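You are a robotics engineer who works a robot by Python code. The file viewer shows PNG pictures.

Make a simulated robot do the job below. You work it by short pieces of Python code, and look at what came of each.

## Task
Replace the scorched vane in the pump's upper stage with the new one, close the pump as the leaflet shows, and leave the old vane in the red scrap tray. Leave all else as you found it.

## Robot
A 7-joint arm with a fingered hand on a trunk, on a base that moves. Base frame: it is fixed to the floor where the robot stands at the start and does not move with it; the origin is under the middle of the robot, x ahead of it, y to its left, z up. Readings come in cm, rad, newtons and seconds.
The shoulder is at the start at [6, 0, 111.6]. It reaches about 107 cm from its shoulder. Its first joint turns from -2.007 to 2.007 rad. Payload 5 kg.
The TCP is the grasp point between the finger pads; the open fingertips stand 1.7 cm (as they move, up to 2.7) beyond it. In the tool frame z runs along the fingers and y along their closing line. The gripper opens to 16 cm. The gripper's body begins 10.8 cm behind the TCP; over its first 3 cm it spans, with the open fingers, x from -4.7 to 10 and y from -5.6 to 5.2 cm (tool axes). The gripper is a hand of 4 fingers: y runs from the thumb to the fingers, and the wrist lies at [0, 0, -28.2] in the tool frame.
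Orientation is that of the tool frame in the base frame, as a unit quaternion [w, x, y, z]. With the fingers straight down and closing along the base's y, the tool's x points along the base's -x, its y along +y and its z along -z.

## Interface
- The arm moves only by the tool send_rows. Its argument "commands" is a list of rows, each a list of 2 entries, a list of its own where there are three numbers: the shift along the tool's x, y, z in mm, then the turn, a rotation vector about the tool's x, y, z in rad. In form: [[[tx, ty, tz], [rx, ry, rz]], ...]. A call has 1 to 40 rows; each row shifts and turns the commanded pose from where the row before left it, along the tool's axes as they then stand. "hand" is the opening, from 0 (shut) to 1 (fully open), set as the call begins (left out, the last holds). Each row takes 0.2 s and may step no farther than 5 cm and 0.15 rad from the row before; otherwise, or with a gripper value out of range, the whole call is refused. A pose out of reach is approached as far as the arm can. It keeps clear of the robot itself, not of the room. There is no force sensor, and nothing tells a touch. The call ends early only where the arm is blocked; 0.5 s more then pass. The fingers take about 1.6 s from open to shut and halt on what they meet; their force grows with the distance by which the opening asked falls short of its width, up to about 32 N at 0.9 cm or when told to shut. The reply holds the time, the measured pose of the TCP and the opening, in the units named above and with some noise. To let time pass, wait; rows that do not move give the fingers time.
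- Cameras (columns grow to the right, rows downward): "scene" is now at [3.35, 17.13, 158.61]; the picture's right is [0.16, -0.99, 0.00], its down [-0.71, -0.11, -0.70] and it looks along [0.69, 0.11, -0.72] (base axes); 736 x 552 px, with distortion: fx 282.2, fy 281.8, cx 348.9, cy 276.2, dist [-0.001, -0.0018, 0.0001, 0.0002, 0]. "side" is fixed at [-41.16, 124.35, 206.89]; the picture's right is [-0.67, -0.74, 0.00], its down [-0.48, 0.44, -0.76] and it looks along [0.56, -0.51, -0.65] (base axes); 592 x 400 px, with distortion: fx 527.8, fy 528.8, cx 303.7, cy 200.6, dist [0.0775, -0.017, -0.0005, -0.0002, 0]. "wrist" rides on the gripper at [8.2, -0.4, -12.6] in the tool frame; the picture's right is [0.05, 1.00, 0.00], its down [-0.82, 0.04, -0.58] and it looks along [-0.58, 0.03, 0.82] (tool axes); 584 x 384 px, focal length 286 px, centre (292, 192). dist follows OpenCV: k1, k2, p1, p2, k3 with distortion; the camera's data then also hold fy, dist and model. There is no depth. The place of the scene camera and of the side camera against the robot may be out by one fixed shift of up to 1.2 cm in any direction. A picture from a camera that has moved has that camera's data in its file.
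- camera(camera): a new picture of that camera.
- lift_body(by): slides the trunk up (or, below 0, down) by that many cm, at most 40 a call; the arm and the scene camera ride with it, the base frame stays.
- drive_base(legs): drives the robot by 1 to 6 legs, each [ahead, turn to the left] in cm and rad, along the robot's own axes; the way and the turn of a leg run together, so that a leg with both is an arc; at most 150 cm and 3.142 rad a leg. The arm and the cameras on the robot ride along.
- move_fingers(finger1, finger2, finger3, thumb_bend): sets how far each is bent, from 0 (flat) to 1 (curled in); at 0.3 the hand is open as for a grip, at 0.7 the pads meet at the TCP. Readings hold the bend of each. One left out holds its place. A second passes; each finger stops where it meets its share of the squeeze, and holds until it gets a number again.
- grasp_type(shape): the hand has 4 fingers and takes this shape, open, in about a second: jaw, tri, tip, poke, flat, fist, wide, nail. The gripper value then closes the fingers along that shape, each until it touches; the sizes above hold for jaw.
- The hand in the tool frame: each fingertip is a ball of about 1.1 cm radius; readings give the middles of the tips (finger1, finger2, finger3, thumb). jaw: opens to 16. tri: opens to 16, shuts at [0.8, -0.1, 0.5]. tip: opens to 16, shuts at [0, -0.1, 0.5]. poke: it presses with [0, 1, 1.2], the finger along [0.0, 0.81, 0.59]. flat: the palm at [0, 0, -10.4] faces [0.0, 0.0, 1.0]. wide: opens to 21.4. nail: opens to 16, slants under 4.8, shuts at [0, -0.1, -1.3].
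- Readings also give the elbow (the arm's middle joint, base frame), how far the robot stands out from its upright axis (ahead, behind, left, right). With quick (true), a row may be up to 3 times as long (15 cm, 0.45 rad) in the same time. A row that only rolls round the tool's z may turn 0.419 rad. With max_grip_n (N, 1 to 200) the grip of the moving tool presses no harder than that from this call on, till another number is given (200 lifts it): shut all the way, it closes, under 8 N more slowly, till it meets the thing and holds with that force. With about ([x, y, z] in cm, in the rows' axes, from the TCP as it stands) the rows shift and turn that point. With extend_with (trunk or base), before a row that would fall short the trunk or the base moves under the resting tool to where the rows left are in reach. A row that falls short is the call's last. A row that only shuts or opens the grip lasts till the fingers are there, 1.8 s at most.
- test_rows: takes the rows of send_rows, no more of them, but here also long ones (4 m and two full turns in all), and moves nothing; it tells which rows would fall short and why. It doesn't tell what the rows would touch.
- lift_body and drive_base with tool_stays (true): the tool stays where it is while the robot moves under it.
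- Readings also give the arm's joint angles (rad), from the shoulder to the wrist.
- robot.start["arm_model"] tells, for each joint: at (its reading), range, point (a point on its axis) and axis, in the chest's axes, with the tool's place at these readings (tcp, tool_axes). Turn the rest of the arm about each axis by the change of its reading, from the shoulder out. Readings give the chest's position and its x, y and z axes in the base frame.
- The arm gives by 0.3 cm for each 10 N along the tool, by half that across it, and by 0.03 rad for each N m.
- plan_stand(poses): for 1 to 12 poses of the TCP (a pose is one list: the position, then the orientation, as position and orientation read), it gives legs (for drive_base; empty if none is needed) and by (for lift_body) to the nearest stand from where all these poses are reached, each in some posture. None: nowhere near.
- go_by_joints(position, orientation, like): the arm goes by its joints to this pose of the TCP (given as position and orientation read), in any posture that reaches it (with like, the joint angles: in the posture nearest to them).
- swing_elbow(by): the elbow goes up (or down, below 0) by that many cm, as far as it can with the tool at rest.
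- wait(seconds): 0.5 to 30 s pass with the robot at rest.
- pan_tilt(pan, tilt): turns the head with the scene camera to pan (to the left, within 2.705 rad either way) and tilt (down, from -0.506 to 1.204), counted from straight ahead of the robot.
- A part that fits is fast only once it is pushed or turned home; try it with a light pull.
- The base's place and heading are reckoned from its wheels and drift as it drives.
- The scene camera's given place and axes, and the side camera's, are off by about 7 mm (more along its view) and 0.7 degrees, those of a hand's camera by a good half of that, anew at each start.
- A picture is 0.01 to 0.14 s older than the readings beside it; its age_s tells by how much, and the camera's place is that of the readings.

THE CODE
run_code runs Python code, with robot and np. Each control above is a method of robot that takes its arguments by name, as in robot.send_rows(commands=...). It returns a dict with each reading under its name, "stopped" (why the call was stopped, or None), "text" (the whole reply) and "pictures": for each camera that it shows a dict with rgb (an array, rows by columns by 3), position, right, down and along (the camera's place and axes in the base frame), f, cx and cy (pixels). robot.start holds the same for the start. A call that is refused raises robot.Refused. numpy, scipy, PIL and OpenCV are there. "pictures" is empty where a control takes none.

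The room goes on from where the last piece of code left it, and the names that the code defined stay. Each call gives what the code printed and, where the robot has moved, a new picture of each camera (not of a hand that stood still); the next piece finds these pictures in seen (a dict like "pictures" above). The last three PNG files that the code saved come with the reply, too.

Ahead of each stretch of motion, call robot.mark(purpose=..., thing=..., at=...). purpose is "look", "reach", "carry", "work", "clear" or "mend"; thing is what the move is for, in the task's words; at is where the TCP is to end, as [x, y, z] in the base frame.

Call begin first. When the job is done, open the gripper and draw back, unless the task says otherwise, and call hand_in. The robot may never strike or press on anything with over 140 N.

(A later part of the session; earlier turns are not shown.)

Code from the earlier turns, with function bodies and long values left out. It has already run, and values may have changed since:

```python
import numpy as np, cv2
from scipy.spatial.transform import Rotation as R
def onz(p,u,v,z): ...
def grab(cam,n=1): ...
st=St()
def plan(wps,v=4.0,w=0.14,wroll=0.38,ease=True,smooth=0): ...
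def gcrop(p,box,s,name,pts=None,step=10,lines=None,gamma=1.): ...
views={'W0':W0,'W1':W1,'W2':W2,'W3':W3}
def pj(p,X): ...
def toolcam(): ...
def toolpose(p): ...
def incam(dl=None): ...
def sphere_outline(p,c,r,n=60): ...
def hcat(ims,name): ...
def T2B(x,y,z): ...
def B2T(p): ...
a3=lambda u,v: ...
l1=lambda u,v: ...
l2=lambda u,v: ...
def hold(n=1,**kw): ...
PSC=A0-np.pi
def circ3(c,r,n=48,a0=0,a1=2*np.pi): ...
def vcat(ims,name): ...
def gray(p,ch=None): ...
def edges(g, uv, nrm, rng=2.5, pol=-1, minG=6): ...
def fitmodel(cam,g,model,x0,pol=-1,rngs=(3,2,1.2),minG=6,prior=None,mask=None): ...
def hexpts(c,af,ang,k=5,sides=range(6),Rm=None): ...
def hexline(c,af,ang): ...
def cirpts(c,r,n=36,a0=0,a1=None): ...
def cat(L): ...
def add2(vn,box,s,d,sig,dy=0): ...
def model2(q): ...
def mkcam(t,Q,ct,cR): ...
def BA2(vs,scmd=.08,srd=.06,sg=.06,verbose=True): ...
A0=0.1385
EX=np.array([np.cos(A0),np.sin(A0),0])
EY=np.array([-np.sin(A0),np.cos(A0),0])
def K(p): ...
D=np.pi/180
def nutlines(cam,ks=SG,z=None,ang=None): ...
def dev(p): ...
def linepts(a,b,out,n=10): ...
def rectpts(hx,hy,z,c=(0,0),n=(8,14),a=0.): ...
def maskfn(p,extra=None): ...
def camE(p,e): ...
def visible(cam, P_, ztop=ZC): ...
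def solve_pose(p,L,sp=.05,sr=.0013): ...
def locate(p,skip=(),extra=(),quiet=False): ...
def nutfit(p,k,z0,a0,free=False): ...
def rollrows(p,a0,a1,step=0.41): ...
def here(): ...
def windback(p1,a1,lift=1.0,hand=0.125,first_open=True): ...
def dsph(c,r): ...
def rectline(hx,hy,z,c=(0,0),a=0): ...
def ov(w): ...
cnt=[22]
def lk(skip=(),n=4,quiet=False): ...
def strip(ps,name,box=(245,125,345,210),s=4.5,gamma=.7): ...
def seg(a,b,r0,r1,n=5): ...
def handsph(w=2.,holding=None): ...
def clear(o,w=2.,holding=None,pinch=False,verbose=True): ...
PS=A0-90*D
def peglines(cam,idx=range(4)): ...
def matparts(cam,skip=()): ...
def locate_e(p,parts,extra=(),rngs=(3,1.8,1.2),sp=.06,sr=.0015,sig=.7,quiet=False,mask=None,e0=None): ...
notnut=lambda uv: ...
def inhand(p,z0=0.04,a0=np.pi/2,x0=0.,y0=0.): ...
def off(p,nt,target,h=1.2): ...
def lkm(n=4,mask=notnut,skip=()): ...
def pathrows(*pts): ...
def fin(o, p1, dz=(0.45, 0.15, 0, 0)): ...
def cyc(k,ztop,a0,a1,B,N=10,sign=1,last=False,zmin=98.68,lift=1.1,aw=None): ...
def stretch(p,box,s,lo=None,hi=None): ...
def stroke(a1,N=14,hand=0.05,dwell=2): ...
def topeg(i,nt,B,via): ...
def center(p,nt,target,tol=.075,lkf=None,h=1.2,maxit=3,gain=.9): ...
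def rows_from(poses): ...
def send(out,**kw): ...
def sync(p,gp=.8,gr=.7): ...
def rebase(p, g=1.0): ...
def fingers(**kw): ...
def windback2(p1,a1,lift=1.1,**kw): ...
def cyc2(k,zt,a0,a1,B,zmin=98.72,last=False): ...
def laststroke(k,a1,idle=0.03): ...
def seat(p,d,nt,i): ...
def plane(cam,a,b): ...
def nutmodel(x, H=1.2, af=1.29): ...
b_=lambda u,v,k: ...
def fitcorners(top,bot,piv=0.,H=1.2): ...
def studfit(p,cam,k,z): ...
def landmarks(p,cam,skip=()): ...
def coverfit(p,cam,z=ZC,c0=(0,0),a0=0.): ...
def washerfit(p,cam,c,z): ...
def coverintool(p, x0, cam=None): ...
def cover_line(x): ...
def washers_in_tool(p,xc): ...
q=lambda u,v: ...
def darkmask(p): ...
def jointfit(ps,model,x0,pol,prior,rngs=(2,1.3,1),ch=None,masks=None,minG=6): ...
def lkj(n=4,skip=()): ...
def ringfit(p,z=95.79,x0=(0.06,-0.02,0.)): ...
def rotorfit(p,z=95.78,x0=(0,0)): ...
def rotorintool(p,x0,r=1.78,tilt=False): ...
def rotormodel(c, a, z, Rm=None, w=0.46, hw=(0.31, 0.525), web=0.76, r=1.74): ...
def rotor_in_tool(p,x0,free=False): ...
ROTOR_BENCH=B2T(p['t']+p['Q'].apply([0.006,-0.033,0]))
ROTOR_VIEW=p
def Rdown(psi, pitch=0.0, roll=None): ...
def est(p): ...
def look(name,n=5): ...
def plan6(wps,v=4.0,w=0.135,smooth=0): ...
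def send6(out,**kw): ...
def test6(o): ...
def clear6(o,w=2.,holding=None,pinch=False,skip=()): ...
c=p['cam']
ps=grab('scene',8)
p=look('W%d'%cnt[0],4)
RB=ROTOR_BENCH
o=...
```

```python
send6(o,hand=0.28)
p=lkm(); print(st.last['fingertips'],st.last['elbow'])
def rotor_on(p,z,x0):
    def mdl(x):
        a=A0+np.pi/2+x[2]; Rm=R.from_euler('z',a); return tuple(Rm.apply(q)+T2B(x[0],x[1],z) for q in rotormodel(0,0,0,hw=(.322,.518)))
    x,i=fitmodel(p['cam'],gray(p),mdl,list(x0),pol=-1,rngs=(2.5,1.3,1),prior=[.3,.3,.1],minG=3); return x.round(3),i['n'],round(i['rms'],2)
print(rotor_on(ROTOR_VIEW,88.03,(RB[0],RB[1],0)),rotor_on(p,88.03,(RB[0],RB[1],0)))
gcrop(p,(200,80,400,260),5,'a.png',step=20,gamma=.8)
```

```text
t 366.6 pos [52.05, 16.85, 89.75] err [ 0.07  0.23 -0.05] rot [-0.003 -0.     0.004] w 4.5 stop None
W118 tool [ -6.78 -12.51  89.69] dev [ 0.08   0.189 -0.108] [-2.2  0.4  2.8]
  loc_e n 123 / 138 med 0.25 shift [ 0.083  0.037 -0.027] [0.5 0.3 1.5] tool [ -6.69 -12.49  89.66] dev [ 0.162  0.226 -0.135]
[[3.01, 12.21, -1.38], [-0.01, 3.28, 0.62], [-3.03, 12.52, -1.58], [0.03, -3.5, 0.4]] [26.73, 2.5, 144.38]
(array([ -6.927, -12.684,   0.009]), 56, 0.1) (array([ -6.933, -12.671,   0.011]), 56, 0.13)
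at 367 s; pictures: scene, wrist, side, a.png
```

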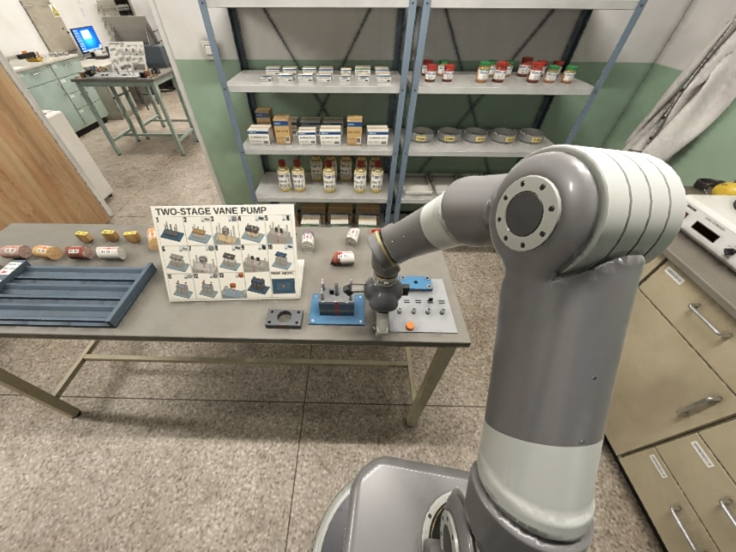

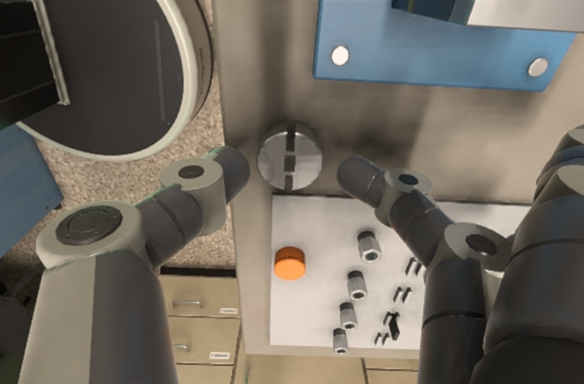

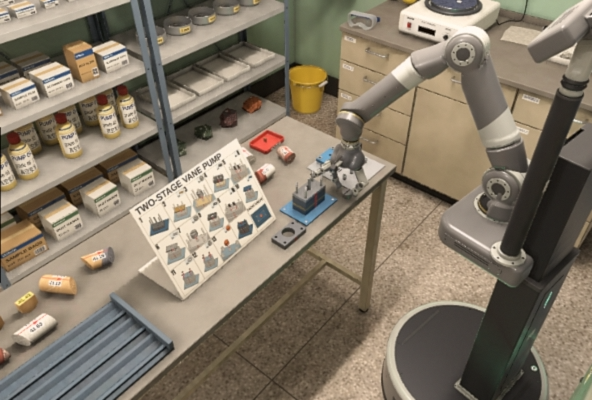

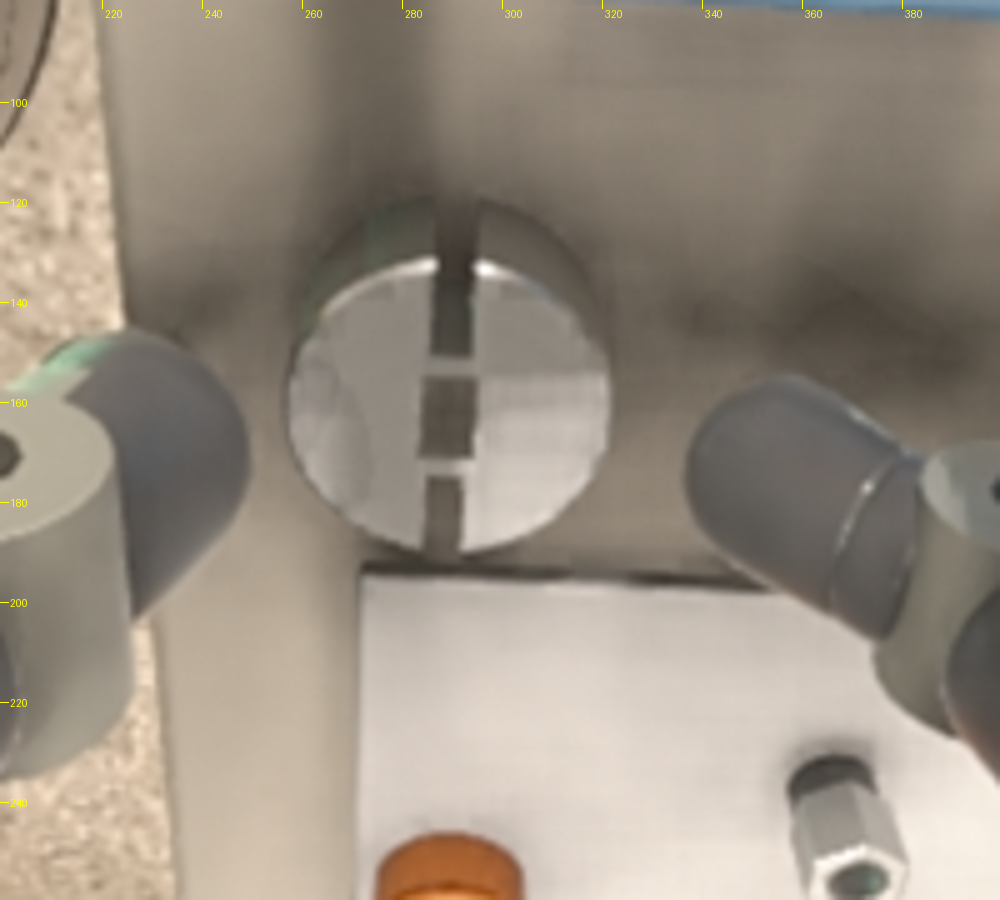

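```python
sync(p,.55)
tg=(RB[0]+.04,RB[1]+.01)
send6(np.array([np.r_[T2B(*tg,z),PS,0,r*D] for z,r in ((89.0,1),(88.4,2),(88.1,2),(88.0,2))]))
p=lkm(); print(st.last['fingertips'],rotor_on(p,88.03,(RB[0],RB[1],0)))
```

```text
t 367.6 pos [52.01, 16.4, 88.09] err [ 0.04 -0.22  0.09] rot [-0.001  0.005  0.002] w 4.5 stop None
W119 tool [ -6.88 -12.83  88.1 ] dev [ 0.028 -0.146  0.095] [-2.1  2.7  1.3]
  loc_e n 118 / 139 med 0.24 shift [-0.032  0.09  -0.082] [-0.3  0.7  0.8] tool [ -6.9  -12.73  88.01] dev [-0.004 -0.056  0.013]
[[3.01, 12.21, -1.38], [-0.01, 3.28, 0.62], [-3.03, 12.52, -1.58], [0.03, -3.5, 0.4]] (array([ -6.899, -12.707,   0.007]), 56, 0.1)
at 368 s; pictures: scene, wrist, side
```

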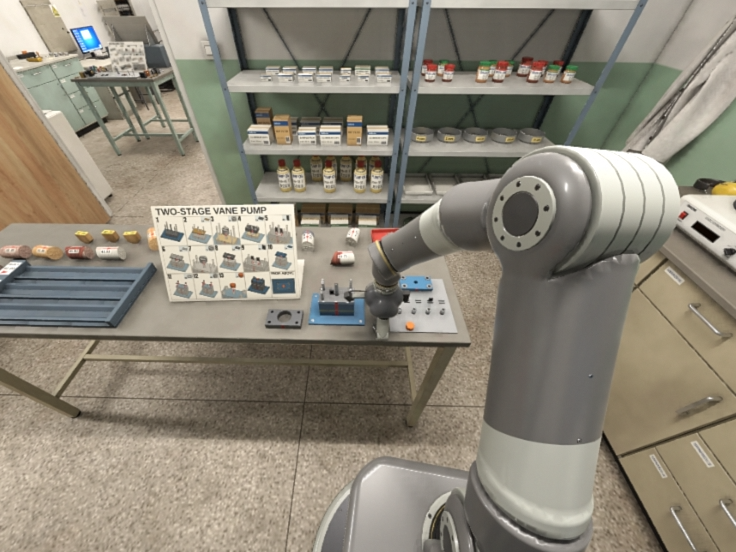

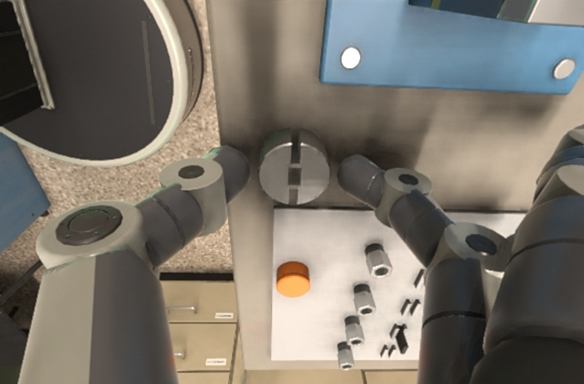

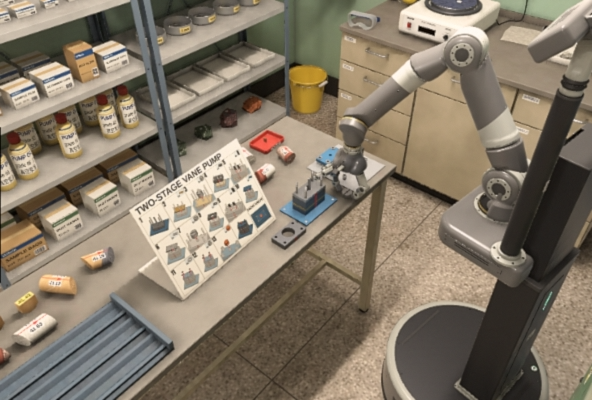

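```python
robot.mark(purpose='carry',thing='rotor of the upper stage',at=list(T2B(0.04,0,95.75)))
hold(1,hand=0.1,max_grip_n=12)
p=lkm(); print(rotor_on(p,88.03,(RB[0],RB[1],0)), rotor_in_tool(p,[0,-.03,0,0]))
o=plan([(T2B(*tg,97.),PS),(T2B(-5.2,-9.5,102.1),PS),(T2B(0.03,0,102.),PS),(T2B(0.03,0,100.9),PS)],v=3.0,smooth=1.0)
print([tuple(map(float,B2T(a[:3]))) for a in o])
send(o)
p=lk(n=8); print(rotor_in_tool(p,[0,-.03,0,0]))
gcrop(p,(200,20,400,240),5,'a.png',step=20,gamma=.8)
```

```text
t 368.7 pos [52.01, 16.41, 88.06] err [ 0.04 -0.21  0.06] rot [-0.001  0.005  0.002] w 3.34 stop None
W120 tool [ -6.88 -12.82  88.06] dev [ 0.029 -0.137  0.065] [-2.1  2.7  1.3]
  loc_e n 117 / 137 med 0.25 shift [-0.034  0.091 -0.083] [-0.   0.6  0.8] tool [ -6.9  -12.73  87.98] dev [-0.005 -0.046 -0.019]
(array([ -6.896, -12.7  ,   0.011]), 56, 0.11) (array([-0.006,  0.009, -0.   , -0.009]), 56, 0.13)
[(-6.89, -12.68, 89.26), (-6.89, -12.68, 91.63), (-6.89, -12.68, 94.43), (-6.81, -12.52, 97.19), (-6.06, -11.13, 99.49), (-5.3, -9.69, 101.76), (-4.0, -7.32, 102.08), (-2.65, -4.87, 102.05), (-1.3, -2.42, 102.03), (-0.16, -0.34, 101.97), (0.03, -0.0, 100.9)]
t 371.3 pos [57.08, 30.12, 100.92] err [ 0.   -0.02  0.02] rot [-0.001  0.005  0.003] w 3.31 stop None
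W121 tool [  0.04  -0.04 100.97] dev [ 0.018 -0.042  0.073] [-2.3  5.4  1.8]
  loc ['sNL', 'sFL', 'sNR', 'sFR'] shift [0.022 0.011 0.   ] res 0.7 tool [  0.07  -0.04 100.97] dev [ 0.04  -0.031  0.074]
(array([ 0.003,  0.014, -0.   , -0.017]), 47, 0.11)
at 371 s; pictures: scene, wrist, side, a.png
```

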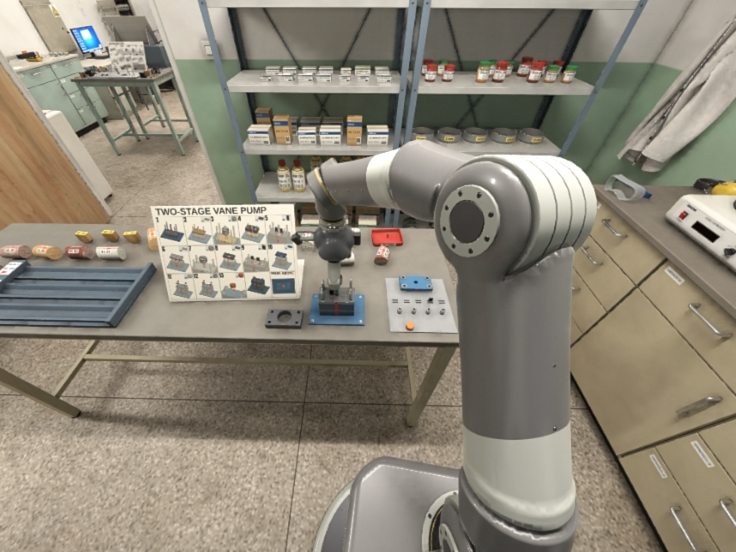

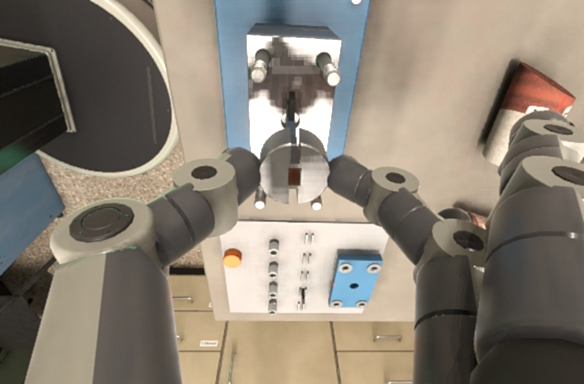

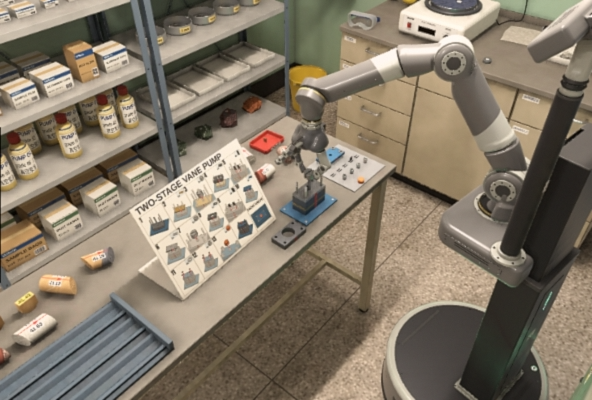

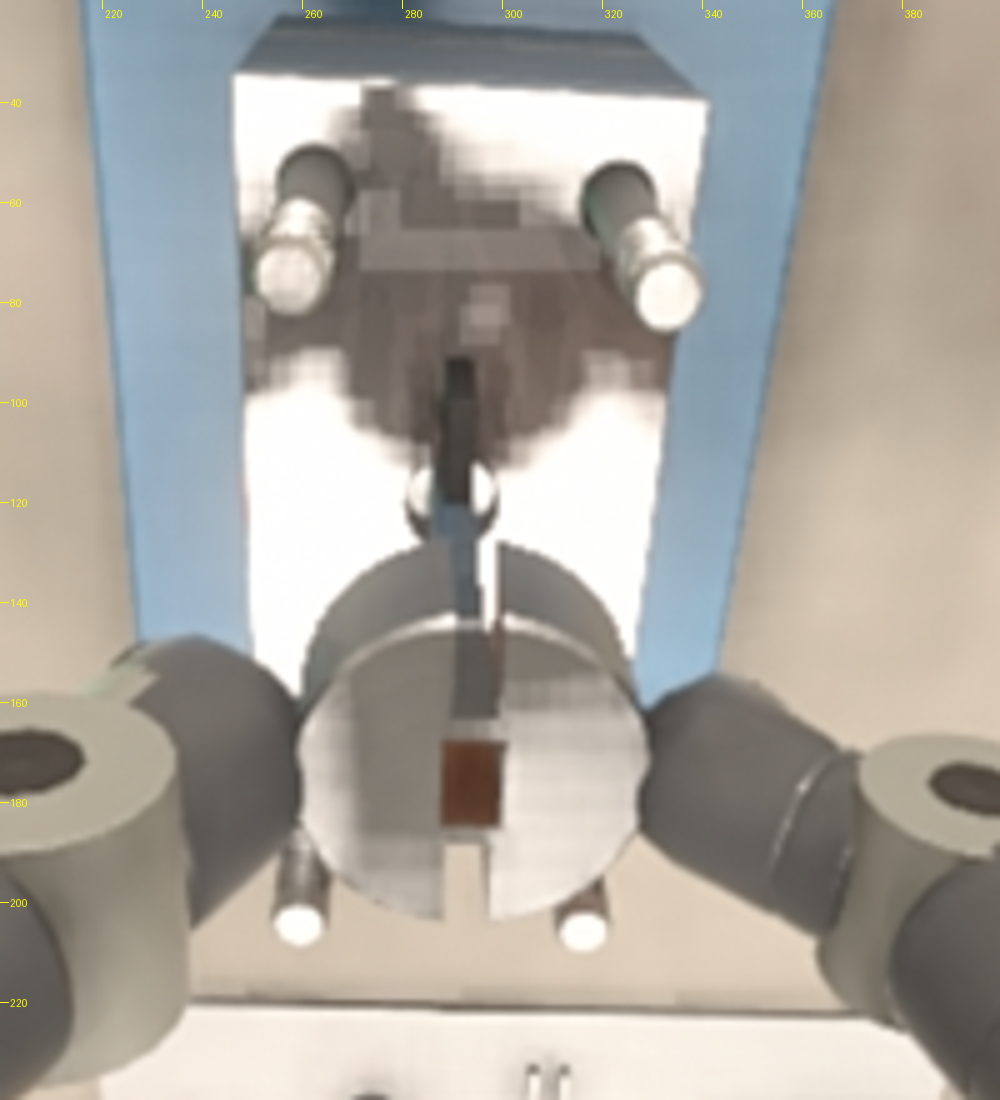

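```python
RR=1.8; RH=2.0
def rotorfull(tr=1.74):
    # frame: x along the slot (toward the camera), z up, top face at 0
    L=[rotormodel(0,0,0,hw=(.322,.518))]; pol=[-1]*len(L[0][0])
    for s in(-1,1):
        a0,a1=sorted((s*.2,s*1.0)); L.append(cirpts([0,0,-RH+.03],RR-.015,8,a0,a1)); pol+=[1]*8
        a0,a1=sorted((np.pi+s*.2,np.pi+s*1.0)); L.append(cirpts([0,0,-.02],RR-.04,8,a0,a1)); pol+=[0]*8
        L.append(linepts([1.78,s*.23,-RH+.1],[1.78,s*.23,-.2],[0,-s,0],8)); pol+=[0]*8
    return cat(L),pol
def rotor_world(p,x0,pr=(.2,.2,.04,.03,.03,.05),show=None):
    M,pol=rotorfull()
    def mdl(x):
        Rm=R.from_euler('z',A0)*R.from_rotvec(x[3:6])*R.from_euler('z',np.pi/2); return tuple(Rm.apply(q)+T2B(*x[:3]) for q in M)
    x,i=fitmodel(p['cam'],gray(p),mdl,list(x0),pol=[0]*len(pol),rngs=(2,1.3,1),prior=list(pr),minG=3)
    b=x[:3]+R.from_rotvec(x[3:6]).apply([0,0,-RH])
    print('rotor top',x[:3].round(3),'rot deg',(x[3:]/D).round(2),'bottom',b.round(3),i['n'],round(i['rms'],2))
    if show: gcrop(p,(250,85,340,215),9,show,step=10,gamma=.8,pts=list(pj(p['cam'],mdl(x)[0])))
    return x
def vanefit(p,x0,z=95.77,L=1.29,w=.39,sgn=1):
    def mdl(x):
        ey=-np.sin(x[2])*EX+np.cos(x[2])*EY; ex=np.cos(x[2])*EX+np.sin(x[2])*EY; c=T2B(x[0],x[1],z); up=np.array([0,0,1.])
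        Ls=[linepts(c+s*w/2*ex-L/2*ey,c+s*w/2*ex+L/2*ey,s*ex,10) for s in(-1,1)]
        Ls+=[linepts(c-sgn*L/2*ey-w/2*ex,c-sgn*L/2*ey+w/2*ex,-sgn*ey,3),linepts(c+sgn*L/2*ey-w/2*ex-1.98*up,c+sgn*L/2*ey+w/2*ex-1.98*up,sgn*ey,3)]
        Ls+=[linepts(c+s*w/2*ex+sgn*L/2*ey,c+s*w/2*ex+sgn*L/2*ey-1.98*up,s*ex,6) for s in(-1,1)]
        return cat(Ls)
    x,i=fitmodel(p['cam'],gray(p),mdl,list(x0),pol=1,rngs=(1.6,1.2,1),prior=[.2,.2,.08],minG=2); return x.round(3),i['n'],round(i['rms'],2)
def shaftfit(p,x0=(0,0,0,.285,.475)):
    def mdl(x):
        ey=-np.sin(x[2])*EX+np.cos(x[2])*EY; ex=np.cos(x[2])*EX+np.sin(x[2])*EY; c=T2B(x[0],x[1],98.12); up=np.array([0,0,1.]); hx,hy=x[3:5]
        Ls=[linepts(c+s*hx*ex-hy*ey,c+s*hx*ex+hy*ey,s*ex,8) for s in(-1,1)]
        Ls+=[linepts(c+s*hx*ex+hy*ey,c+s*hx*ex+hy*ey-2.*up,s*ex,10) for s in(-1,1)]
        return cat(Ls)
    x,i=fitmodel(p['cam'],gray(p),mdl,list(x0),pol=1,rngs=(1.6,1.2,1),prior=[.2,.001,.08,.05,.001],minG=4); return x.round(3),i['n'],round(i['rms'],2)
for k in ('W103','W111','W112','W113','W115','W121'): print(k,'vane',vanefit(views[k],(0,1.45,0)),'shaft',shaftfit(views[k]) if k!='W121' else '')
t=B2T(p['t']); xw=rotor_world(p,[t[0],t[1],t[2],0,0,0],show='a.png')
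t=B2T(views['W120']['t']); rotor_world(views['W120'],[t[0],t[1],88.03,0,0,0])
t=B2T(views['W119']['t']); rotor_world(views['W119'],[t[0],t[1],88.03,0,0,0]);
```

```text
W103 vane (array([ 0.011,  1.429, -0.032]), 35, 0.11) shaft (array([0.   , 0.   , 0.029, 0.273, 0.475]), 36, 0.09)
W111 vane (array([0.   , 1.462, 0.003]), 34, 0.09) shaft (array([-0.007, -0.   , -0.003,  0.276,  0.475]), 31, 0.09)
W112 vane (array([-0.008,  1.462, -0.002]), 35, 0.13) shaft (array([-0.003,  0.   ,  0.029,  0.301,  0.475]), 33, 0.21)
W113 vane (array([ 0.001,  1.475, -0.006]), 38, 0.11) shaft (array([0.005, 0.   , 0.013, 0.295, 0.475]), 25, 0.12)
W115 vane (array([0.004, 1.455, 0.009]), 37, 0.08) shaft (array([-0.002,  0.   ,  0.018,  0.285,  0.475]), 30, 0.09)
W121 vane (array([-0.005,  1.484, -0.012]), 28, 0.07) shaft 
rotor top [  0.066   0.056 101.122] rot deg [-0.29  0.36  0.82] bottom [ 0.054  0.046 99.122] 100 0.14
rotor top [ -6.911 -12.573  88.24 ] rot deg [-0.51  0.09  0.58] bottom [ -6.914 -12.591  86.24 ] 94 0.11
rotor top [ -6.91  -12.608  88.198] rot deg [-0.22 -0.68  0.37] bottom [ -6.886 -12.616  86.198] 92 0.12
at 371 s; pictures: a.png
```

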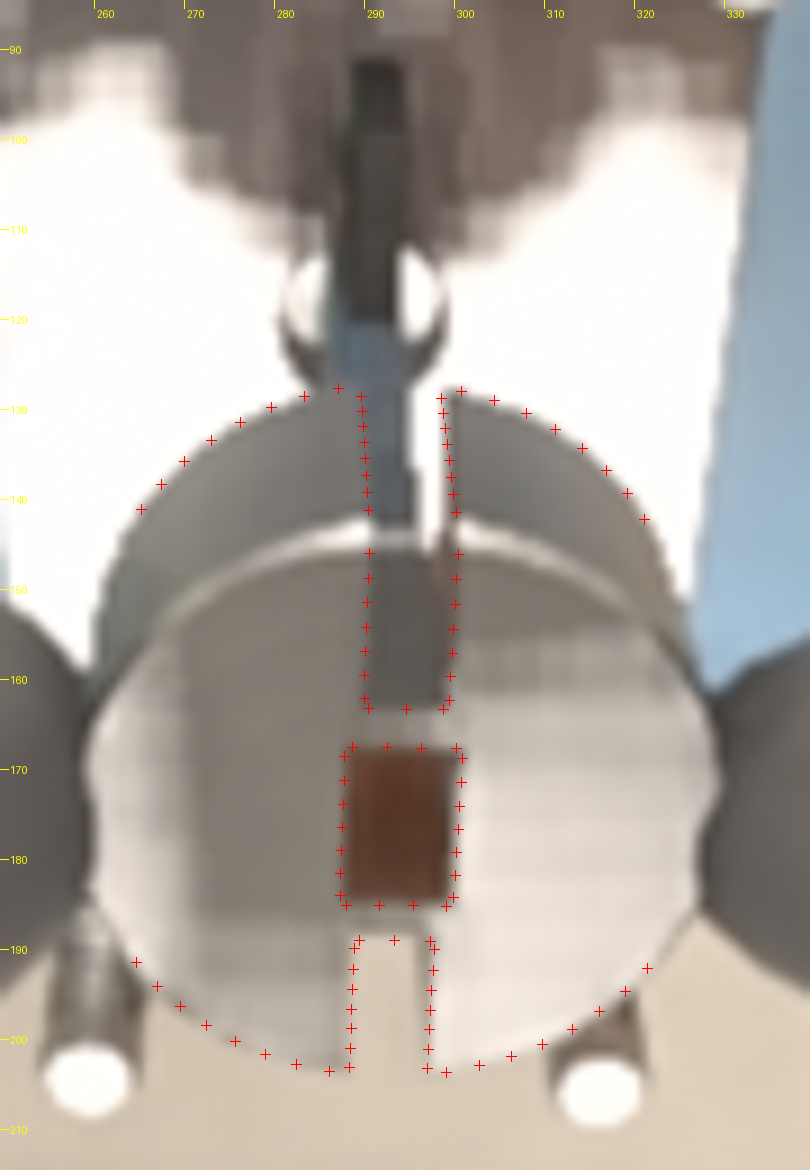

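```python
PR=PS-0.7*D
send(np.array([np.r_[T2B(0.0,0.03,z),PR,0] for z in (100.6,100.3,100.0,99.6)]))
p=lk(n=6); t=B2T(p['t']); xw=rotor_world(p,[t[0],t[1],t[2],0,0,0],show='a.png'); print(rotor_in_tool(p,[0,-.03,0,0]))
```

```text
t 372.4 pos [57.0, 30.13, 99.79] err [-0.04 -0.03  0.19] rot [ 0.001  0.001 -0.   ] w 3.31 stop None
W122 tool [-0.01 -0.05 99.78] dev [ 0.003 -0.077  0.183] [1.3 0.1 0.1]
  loc ['sNL', 'sFL', 'sNR', 'sFR'] shift [ 0.02   0.008 -0.015] res 0.3 tool [ 0.01 -0.04 99.77] dev [ 0.023 -0.07   0.167]
rotor top [ 0.014  0.053 99.916] rot deg [-0.24  0.11 -0.03] bottom [ 0.01   0.045 97.916] 100 0.15
(array([ 0.007,  0.013, -0.   , -0.018]), 47, 0.12)
at 372 s; pictures: scene, wrist, side, a.png
```

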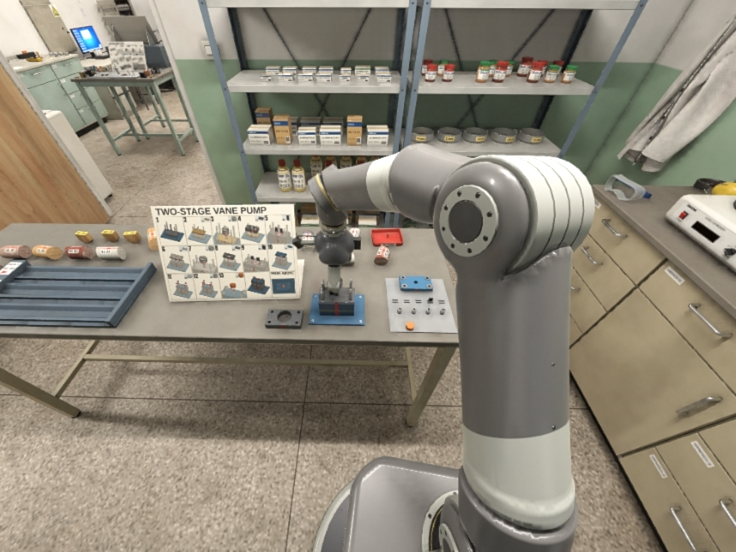

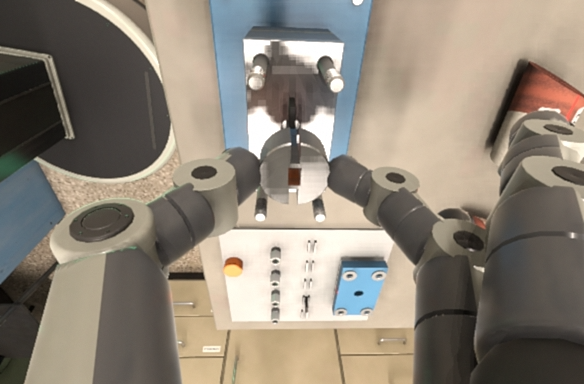

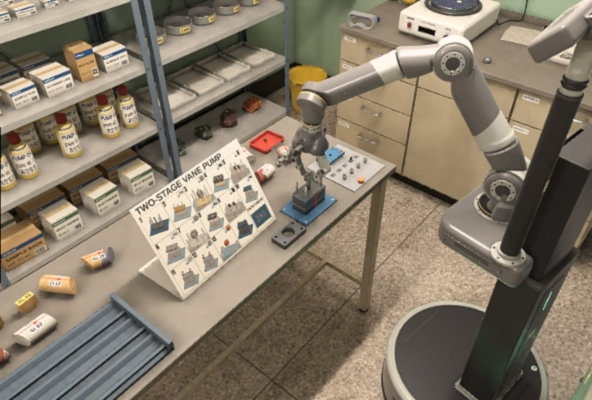

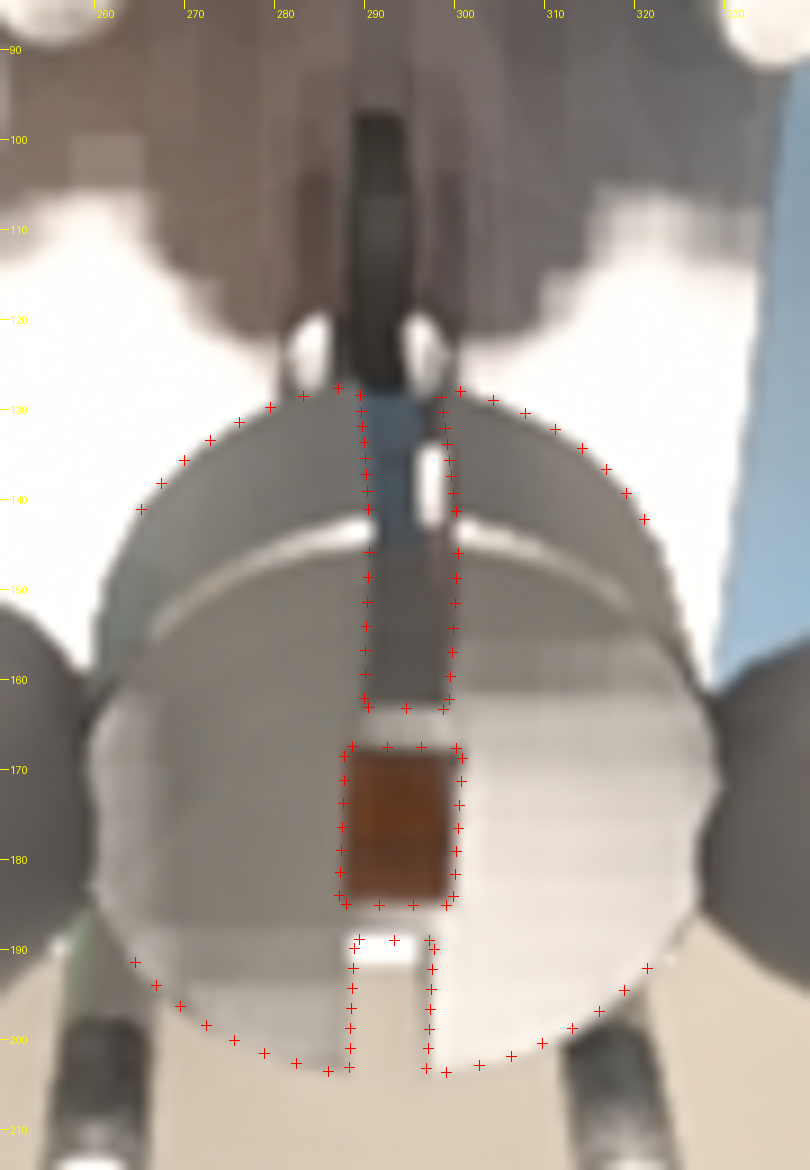

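```python
send(np.array([np.r_[T2B(0.0,0.03,z),PR,0] for z in (99.1,98.5,98.05,97.85)]))
p=lk(n=8); t=B2T(p['t']); xw=rotor_world(p,[t[0],t[1],t[2],0,0,0]); print(rotor_in_tool(p,[0,-.03,0,0]))
gcrop(p,(265,95,325,175),14,'a.png',step=5,gamma=.6)
```

```text
t 373.5 pos [57.04, 30.15, 98.02] err [-0.   -0.01  0.17] rot [ 0.002 -0.003  0.003] w 3.31 stop None
W123 tool [-0.04 -0.05 97.95] dev [-0.03  -0.087  0.104] [ 1.9 -1.7  0.8]
  loc ['sNL', 'sFL', 'sNR', 'sFR'] shift [ 0.041 -0.066  0.051] res 0.7 tool [-0.01 -0.12 98.  ] dev [ 0.011 -0.153  0.154]
rotor top [-0.017  0.052 98.251] rot deg [ 0.17 -0.12 -0.53] bottom [-0.013  0.058 96.251] 89 0.13
(array([ 0.028,  0.028, -0.   , -0.019]), 48, 0.11)
at 373 s; pictures: scene, wrist, side, a.png
```

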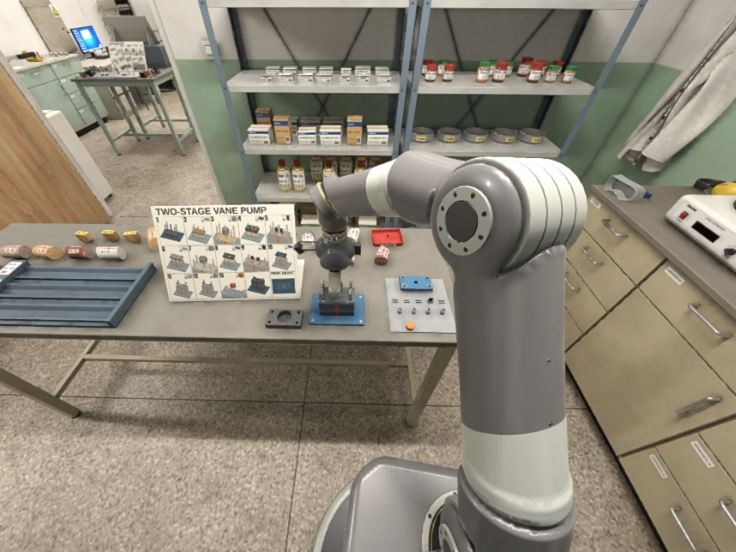

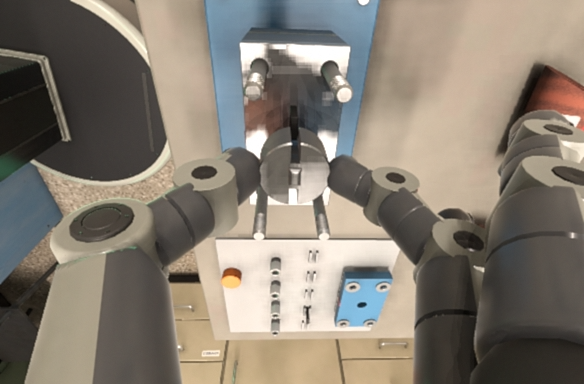

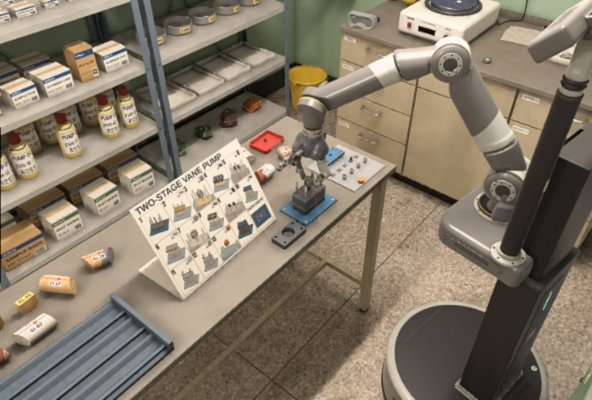

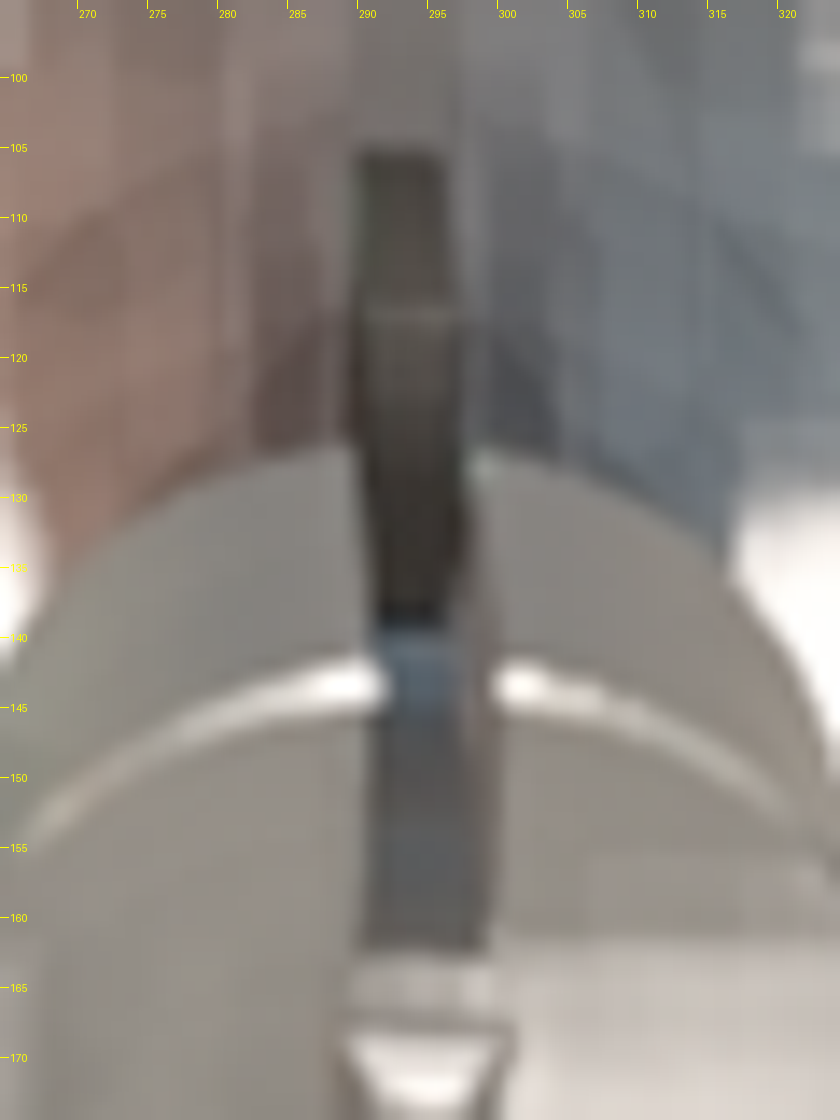

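```python
send(np.array([np.r_[T2B(0.0,0.03,z),PR,0] for z in (97.65,97.45,97.2)]))
p=lk(n=6); t=B2T(p['t']); xw=rotor_world(p,[t[0],t[1],t[2],0,0,0]); print(rotor_in_tool(p,[0,-.03,0,0]))
gcrop(p,(265,95,325,175),14,'a.png',step=5,gamma=.6)
```

```text
t 374.3 pos [57.02, 30.0, 97.41] err [-0.02 -0.16  0.21] rot [ 0.002 -0.003  0.003] w 3.31 stop None
W124 tool [-0.07 -0.13 97.33] dev [-0.047 -0.163  0.134] [ 2.  -1.9  1.7]
  loc ['sNL', 'sFL', 'sNR', 'sFR'] shift [-0.004  0.019  0.079] res 1.4 tool [-0.07 -0.11 97.41] dev [-0.051 -0.145  0.213]
rotor top [-0.065  0.079 97.7  ] rot deg [ 0.52 -0.96 -0.44] bottom [-0.032  0.098 95.7  ] 81 0.1
(array([ 0.019,  0.005, -0.   ,  0.013]), 25, 0.08)
at 374 s; pictures: scene, wrist, side, a.png
```

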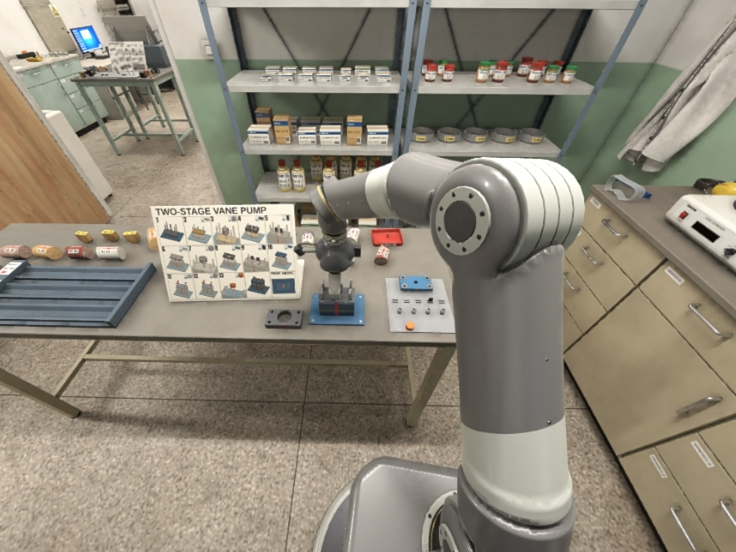

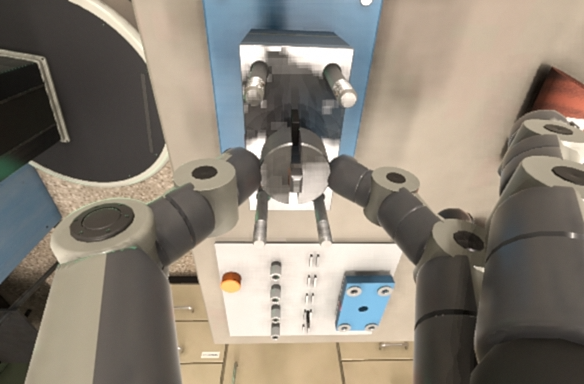

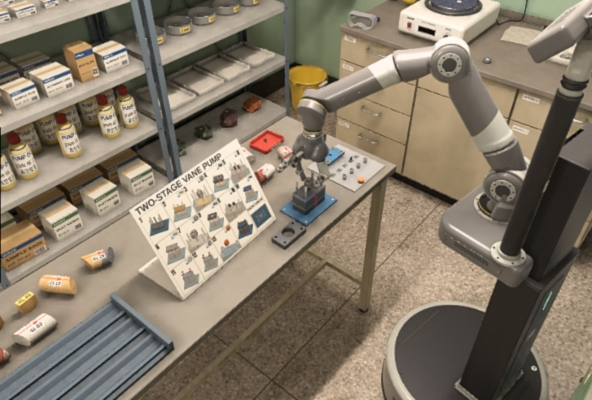

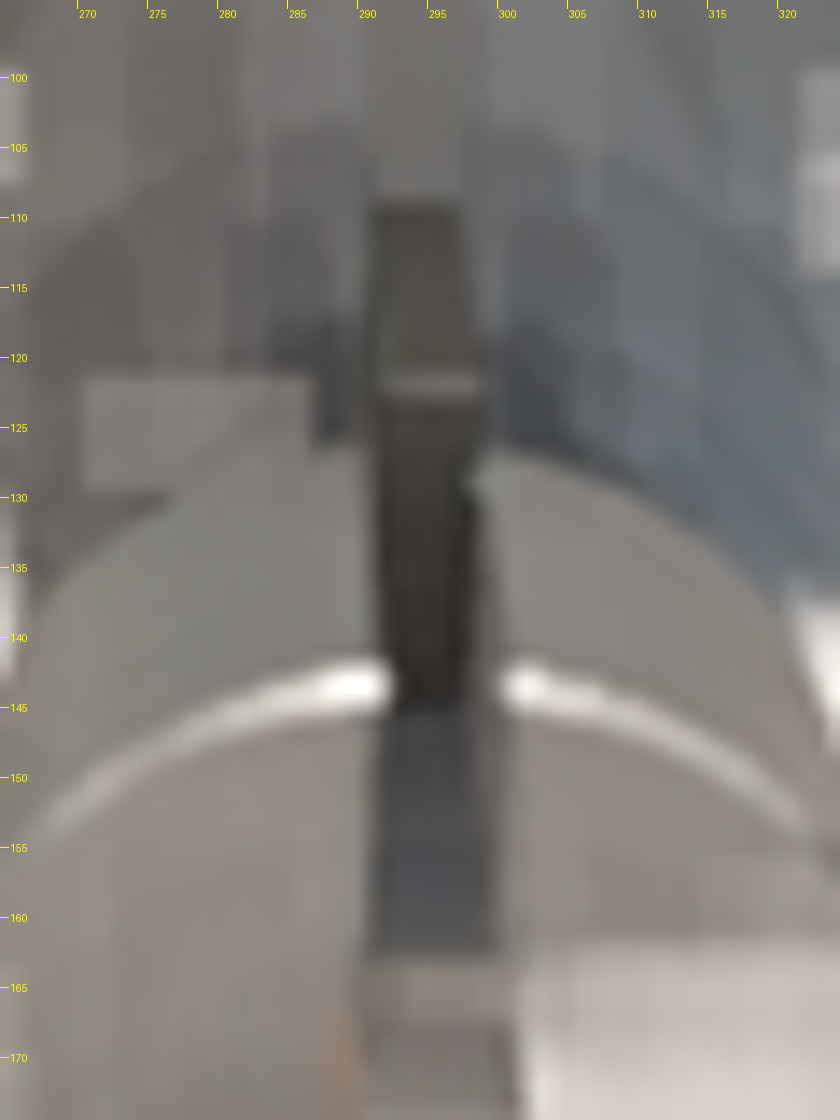

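```python
send(np.array([np.r_[T2B(0.03,0.08,z),PR,0] for z in (96.8,96.3,95.85,95.6)]))
p=lk(n=6); t=B2T(p['t']); xw=rotor_world(p,[t[0],t[1],t[2],0,0,0]); print(rotor_in_tool(p,[0,-.03,0,0]))
gcrop(p,(245,105,345,215),9,'a.png',step=10,gamma=.7)
```

```text
t 375.3 pos [57.14, 30.13, 95.67] err [ 0.07 -0.09  0.07] rot [ 0.002  0.002 -0.002] w 3.25 stop None
W125 tool [ 0.05 -0.05 95.66] dev [ 0.042 -0.127  0.063] [ 2.3  1.1 -0.7]
  loc ['sFL'] shift [-0.019 -0.003 -0.005] res 0.1 tool [ 0.03 -0.05 95.66] dev [ 0.023 -0.131  0.058]
rotor top [ 0.03   0.104 95.9  ] rot deg [0.54 0.9  0.03] bottom [-0.001  0.123 93.9  ] 79 0.12
(array([ 0.015,  0.025,  0.   , -0.022]), 34, 0.11)
at 375 s; pictures: scene, wrist, side, a.png
```

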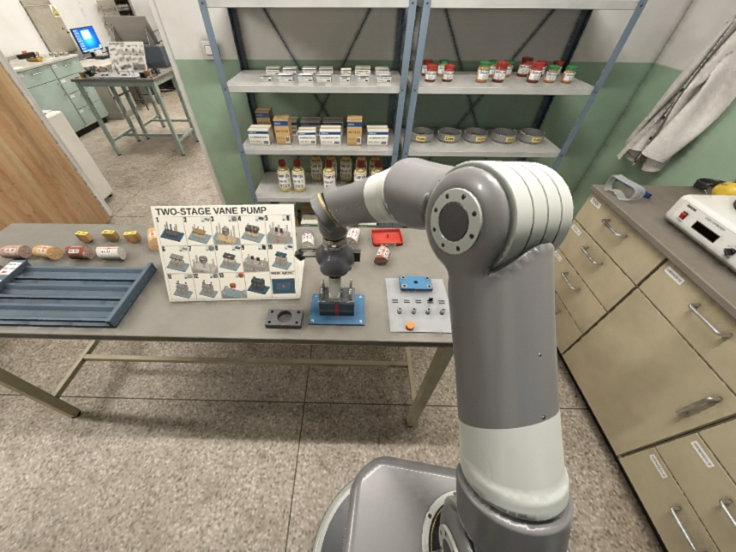

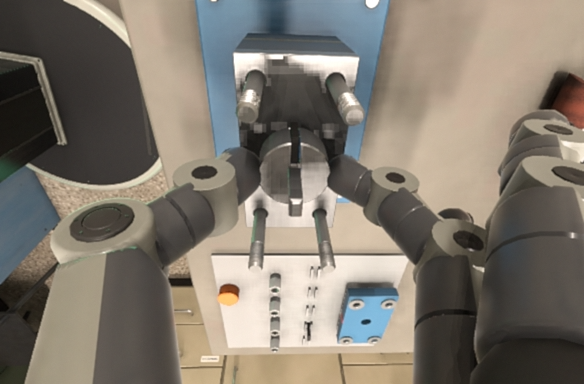

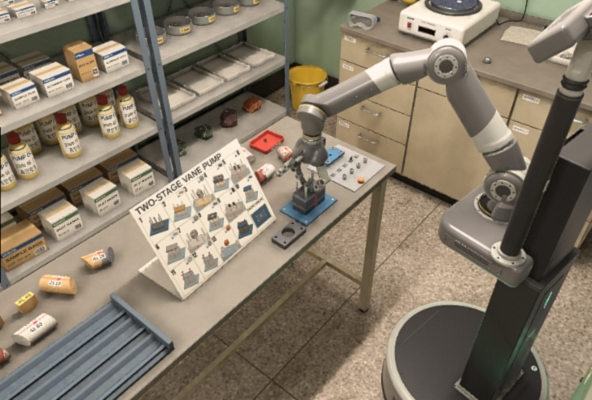

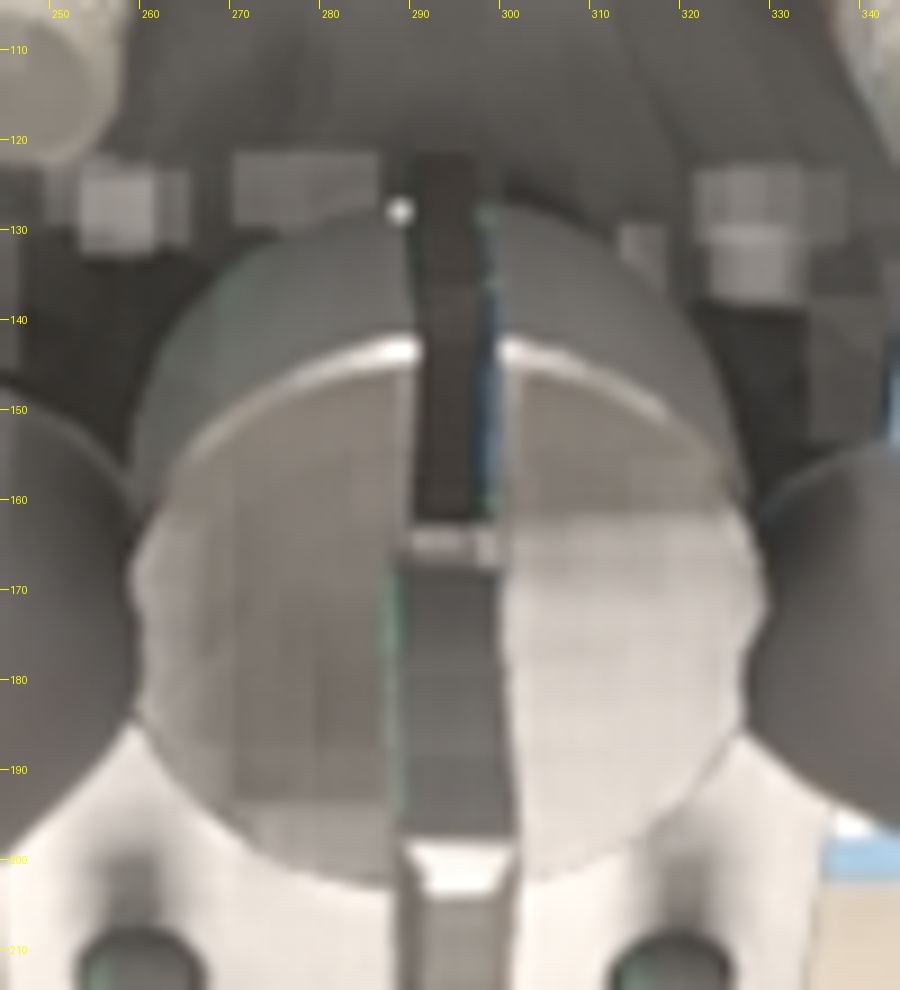

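```python
robot.mark(purpose='clear',thing='rotor of the upper stage',at=list(T2B(0,0,101.5)))
hold(2,hand=0.28)
p=lk(n=6); print('vane',vanefit(p,(0,1.45,0)), 'rotor',rotor_on(p,95.78,(0,0,0)))
gcrop(p,(245,105,345,215),9,'a.png',step=10,gamma=.7)
seenk=set()
for l in st.log:
    a=round((l[1]-A0)/D); t=B2T(l[0]); key=(a//20,round(t[1]/10))
    if key not in seenk: seenk.add(key); print(a,t,l[3]['joint angles'],l[3]['elbow'])
print(robot.start['arm_model'])
```

```text
t 376.9 pos [57.15, 30.14, 95.65] err [ 0.08 -0.08  0.05] rot [ 0.001 -0.002 -0.   ] w 4.33 stop None
W126 tool [ 0.07 -0.05 95.65] dev [ 0.054 -0.119  0.049] [ 2.2 -1.2  0. ]
  loc ['sFL'] shift [-0.013 -0.005 -0.003] res 0.1 tool [ 0.05 -0.05 95.65] dev [ 0.042 -0.124  0.046]
vane (array([0.01 , 1.48 , 0.023]), 36, 0.22) rotor (array([ 0.032,  0.088, -0.004]), 36, 0.13)
4 [  2.31  27.81 107.  ] [-0.806, 0.956, 0.29, 0.628, -0.887, 1.772, -1.335] [28.55, 25.5, 131.06]
-34 [  1.4    6.74 107.  ] [-0.463, 0.585, 0.255, 1.269, -0.6, 1.55, -0.864] [27.52, 12.12, 141.84]
-90 [ -0.41   0.32 103.5 ] [-0.49, 0.483, 0.072, 1.506, -0.419, 1.358, 0.045] [24.62, 10.09, 144.11]
-180 [ -6.13 -21.54  88.3 ] [-0.384, 0.468, -0.262, 2.009, -0.019, 0.796, 1.223] [25.81, 6.83, 144.19]
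-240 [ -1.9   -4.09 101.2 ] [-0.808, 0.461, -0.429, 1.655, -0.145, 1.267, 2.449] [21.46, 13.69, 144.53]
-120 [-1.68 -3.96 98.53] [-0.469, 0.463, 0.014, 1.67, -0.337, 1.187, 0.546] [24.2, 9.6, 144.28]
60 [-1.68 -3.96 98.53] [-0.017, 0.532, 0.613, 1.672, -0.686, 1.23, -2.36] [28.53, 2.79, 143.3]
-300 [-1.83 -4.07 98.68] [-1.293, 0.824, -1.222, 1.67, 0.386, 1.484, 2.983] [17.7, 27.29, 136.77]
-90 [ -0.92 -19.41  89.6 ] [-0.412, 0.555, -0.272, 1.808, -0.049, 0.937, -0.356] [28.11, 8.54, 142.33]
-204 [-1.81  4.04 98.55] [-1.03, 0.602, -0.592, 1.56, 0.005, 1.279, 1.834] [20.52, 20.1, 141.62]
-90 [ -0.96 -28.18  89.35] [0.003, 0.552, 0.054, 1.806, -0.281, 0.918, -0.319] [29.39, 0.25, 142.15]
-174 [ 1.9   4.09 98.6 ] [-0.672, 0.621, -0.134, 1.414, -0.283, 1.307, 1.485] [26.48, 15.93, 140.74]
-144 [ 1.9   4.09 98.6 ] [-0.599, 0.616, -0.024, 1.419, -0.347, 1.299, 1.016] [27.1, 14.47, 140.95]
88 [ 1.88  4.11 98.83] [-0.086, 0.747, 0.782, 1.412, -0.942, 1.419, -2.721] [34.0, 5.13, 138.01]
-90 [ -0.   -6.5 101.2] [-0.201, 0.468, 0.298, 1.614, -0.504, 1.271, 0.051] [26.1, 5.1, 144.7]
-90 [-4.5 16.  89.6] [-0.579, 0.763, 0.323, 1.457, -0.576, 1.129, 0.529] [30.06, 16.91, 136.82]
{'at': [-0.00209, -0.13666, 0.04294, 1.98426, -0.44541, 1.53955, -1.9792], 'range': [[-1.95477, 1.95477], [-0.31416, 2.70526], [-2.56563, 2.56563], [0.03491, 2.56563], [-2.86234, 2.86234], [-2.86234, 2.86234], [-3.00197, 3.00197]], 'point': [[6.0, -0.01, -9.99], [6.0, -0.01, 0.01], [4.42, -0.01, 11.5], [4.64, 0.16, 38.87], [17.81, 0.75, 39.24], [43.5, 1.85, 31.92], [43.5, 1.85, 24.92]], 'axis': [[0.0, 0.0001, -1.0], [-0.0021, 1.0, 0.0001], [-0.1362, -0.0003, 0.9907], [-0.0446, 0.999, -0.0058], [0.961, 0.0413, -0.2735], [0.3439, 0.7947, -0.5001], [0.0001, 0.0, -1.0]], 'slides': [False, False, False, False, False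, False, False], 'tcp': [43.5, 1.85, 3.75], 'tool_axes': [[-1.0, 0.0001, -0.0001], [0.0001, 1.0, 0.0], [0.0001, 0.0, -1.0]]}
at 377 s; pictures: scene, wrist, side, a.png
```

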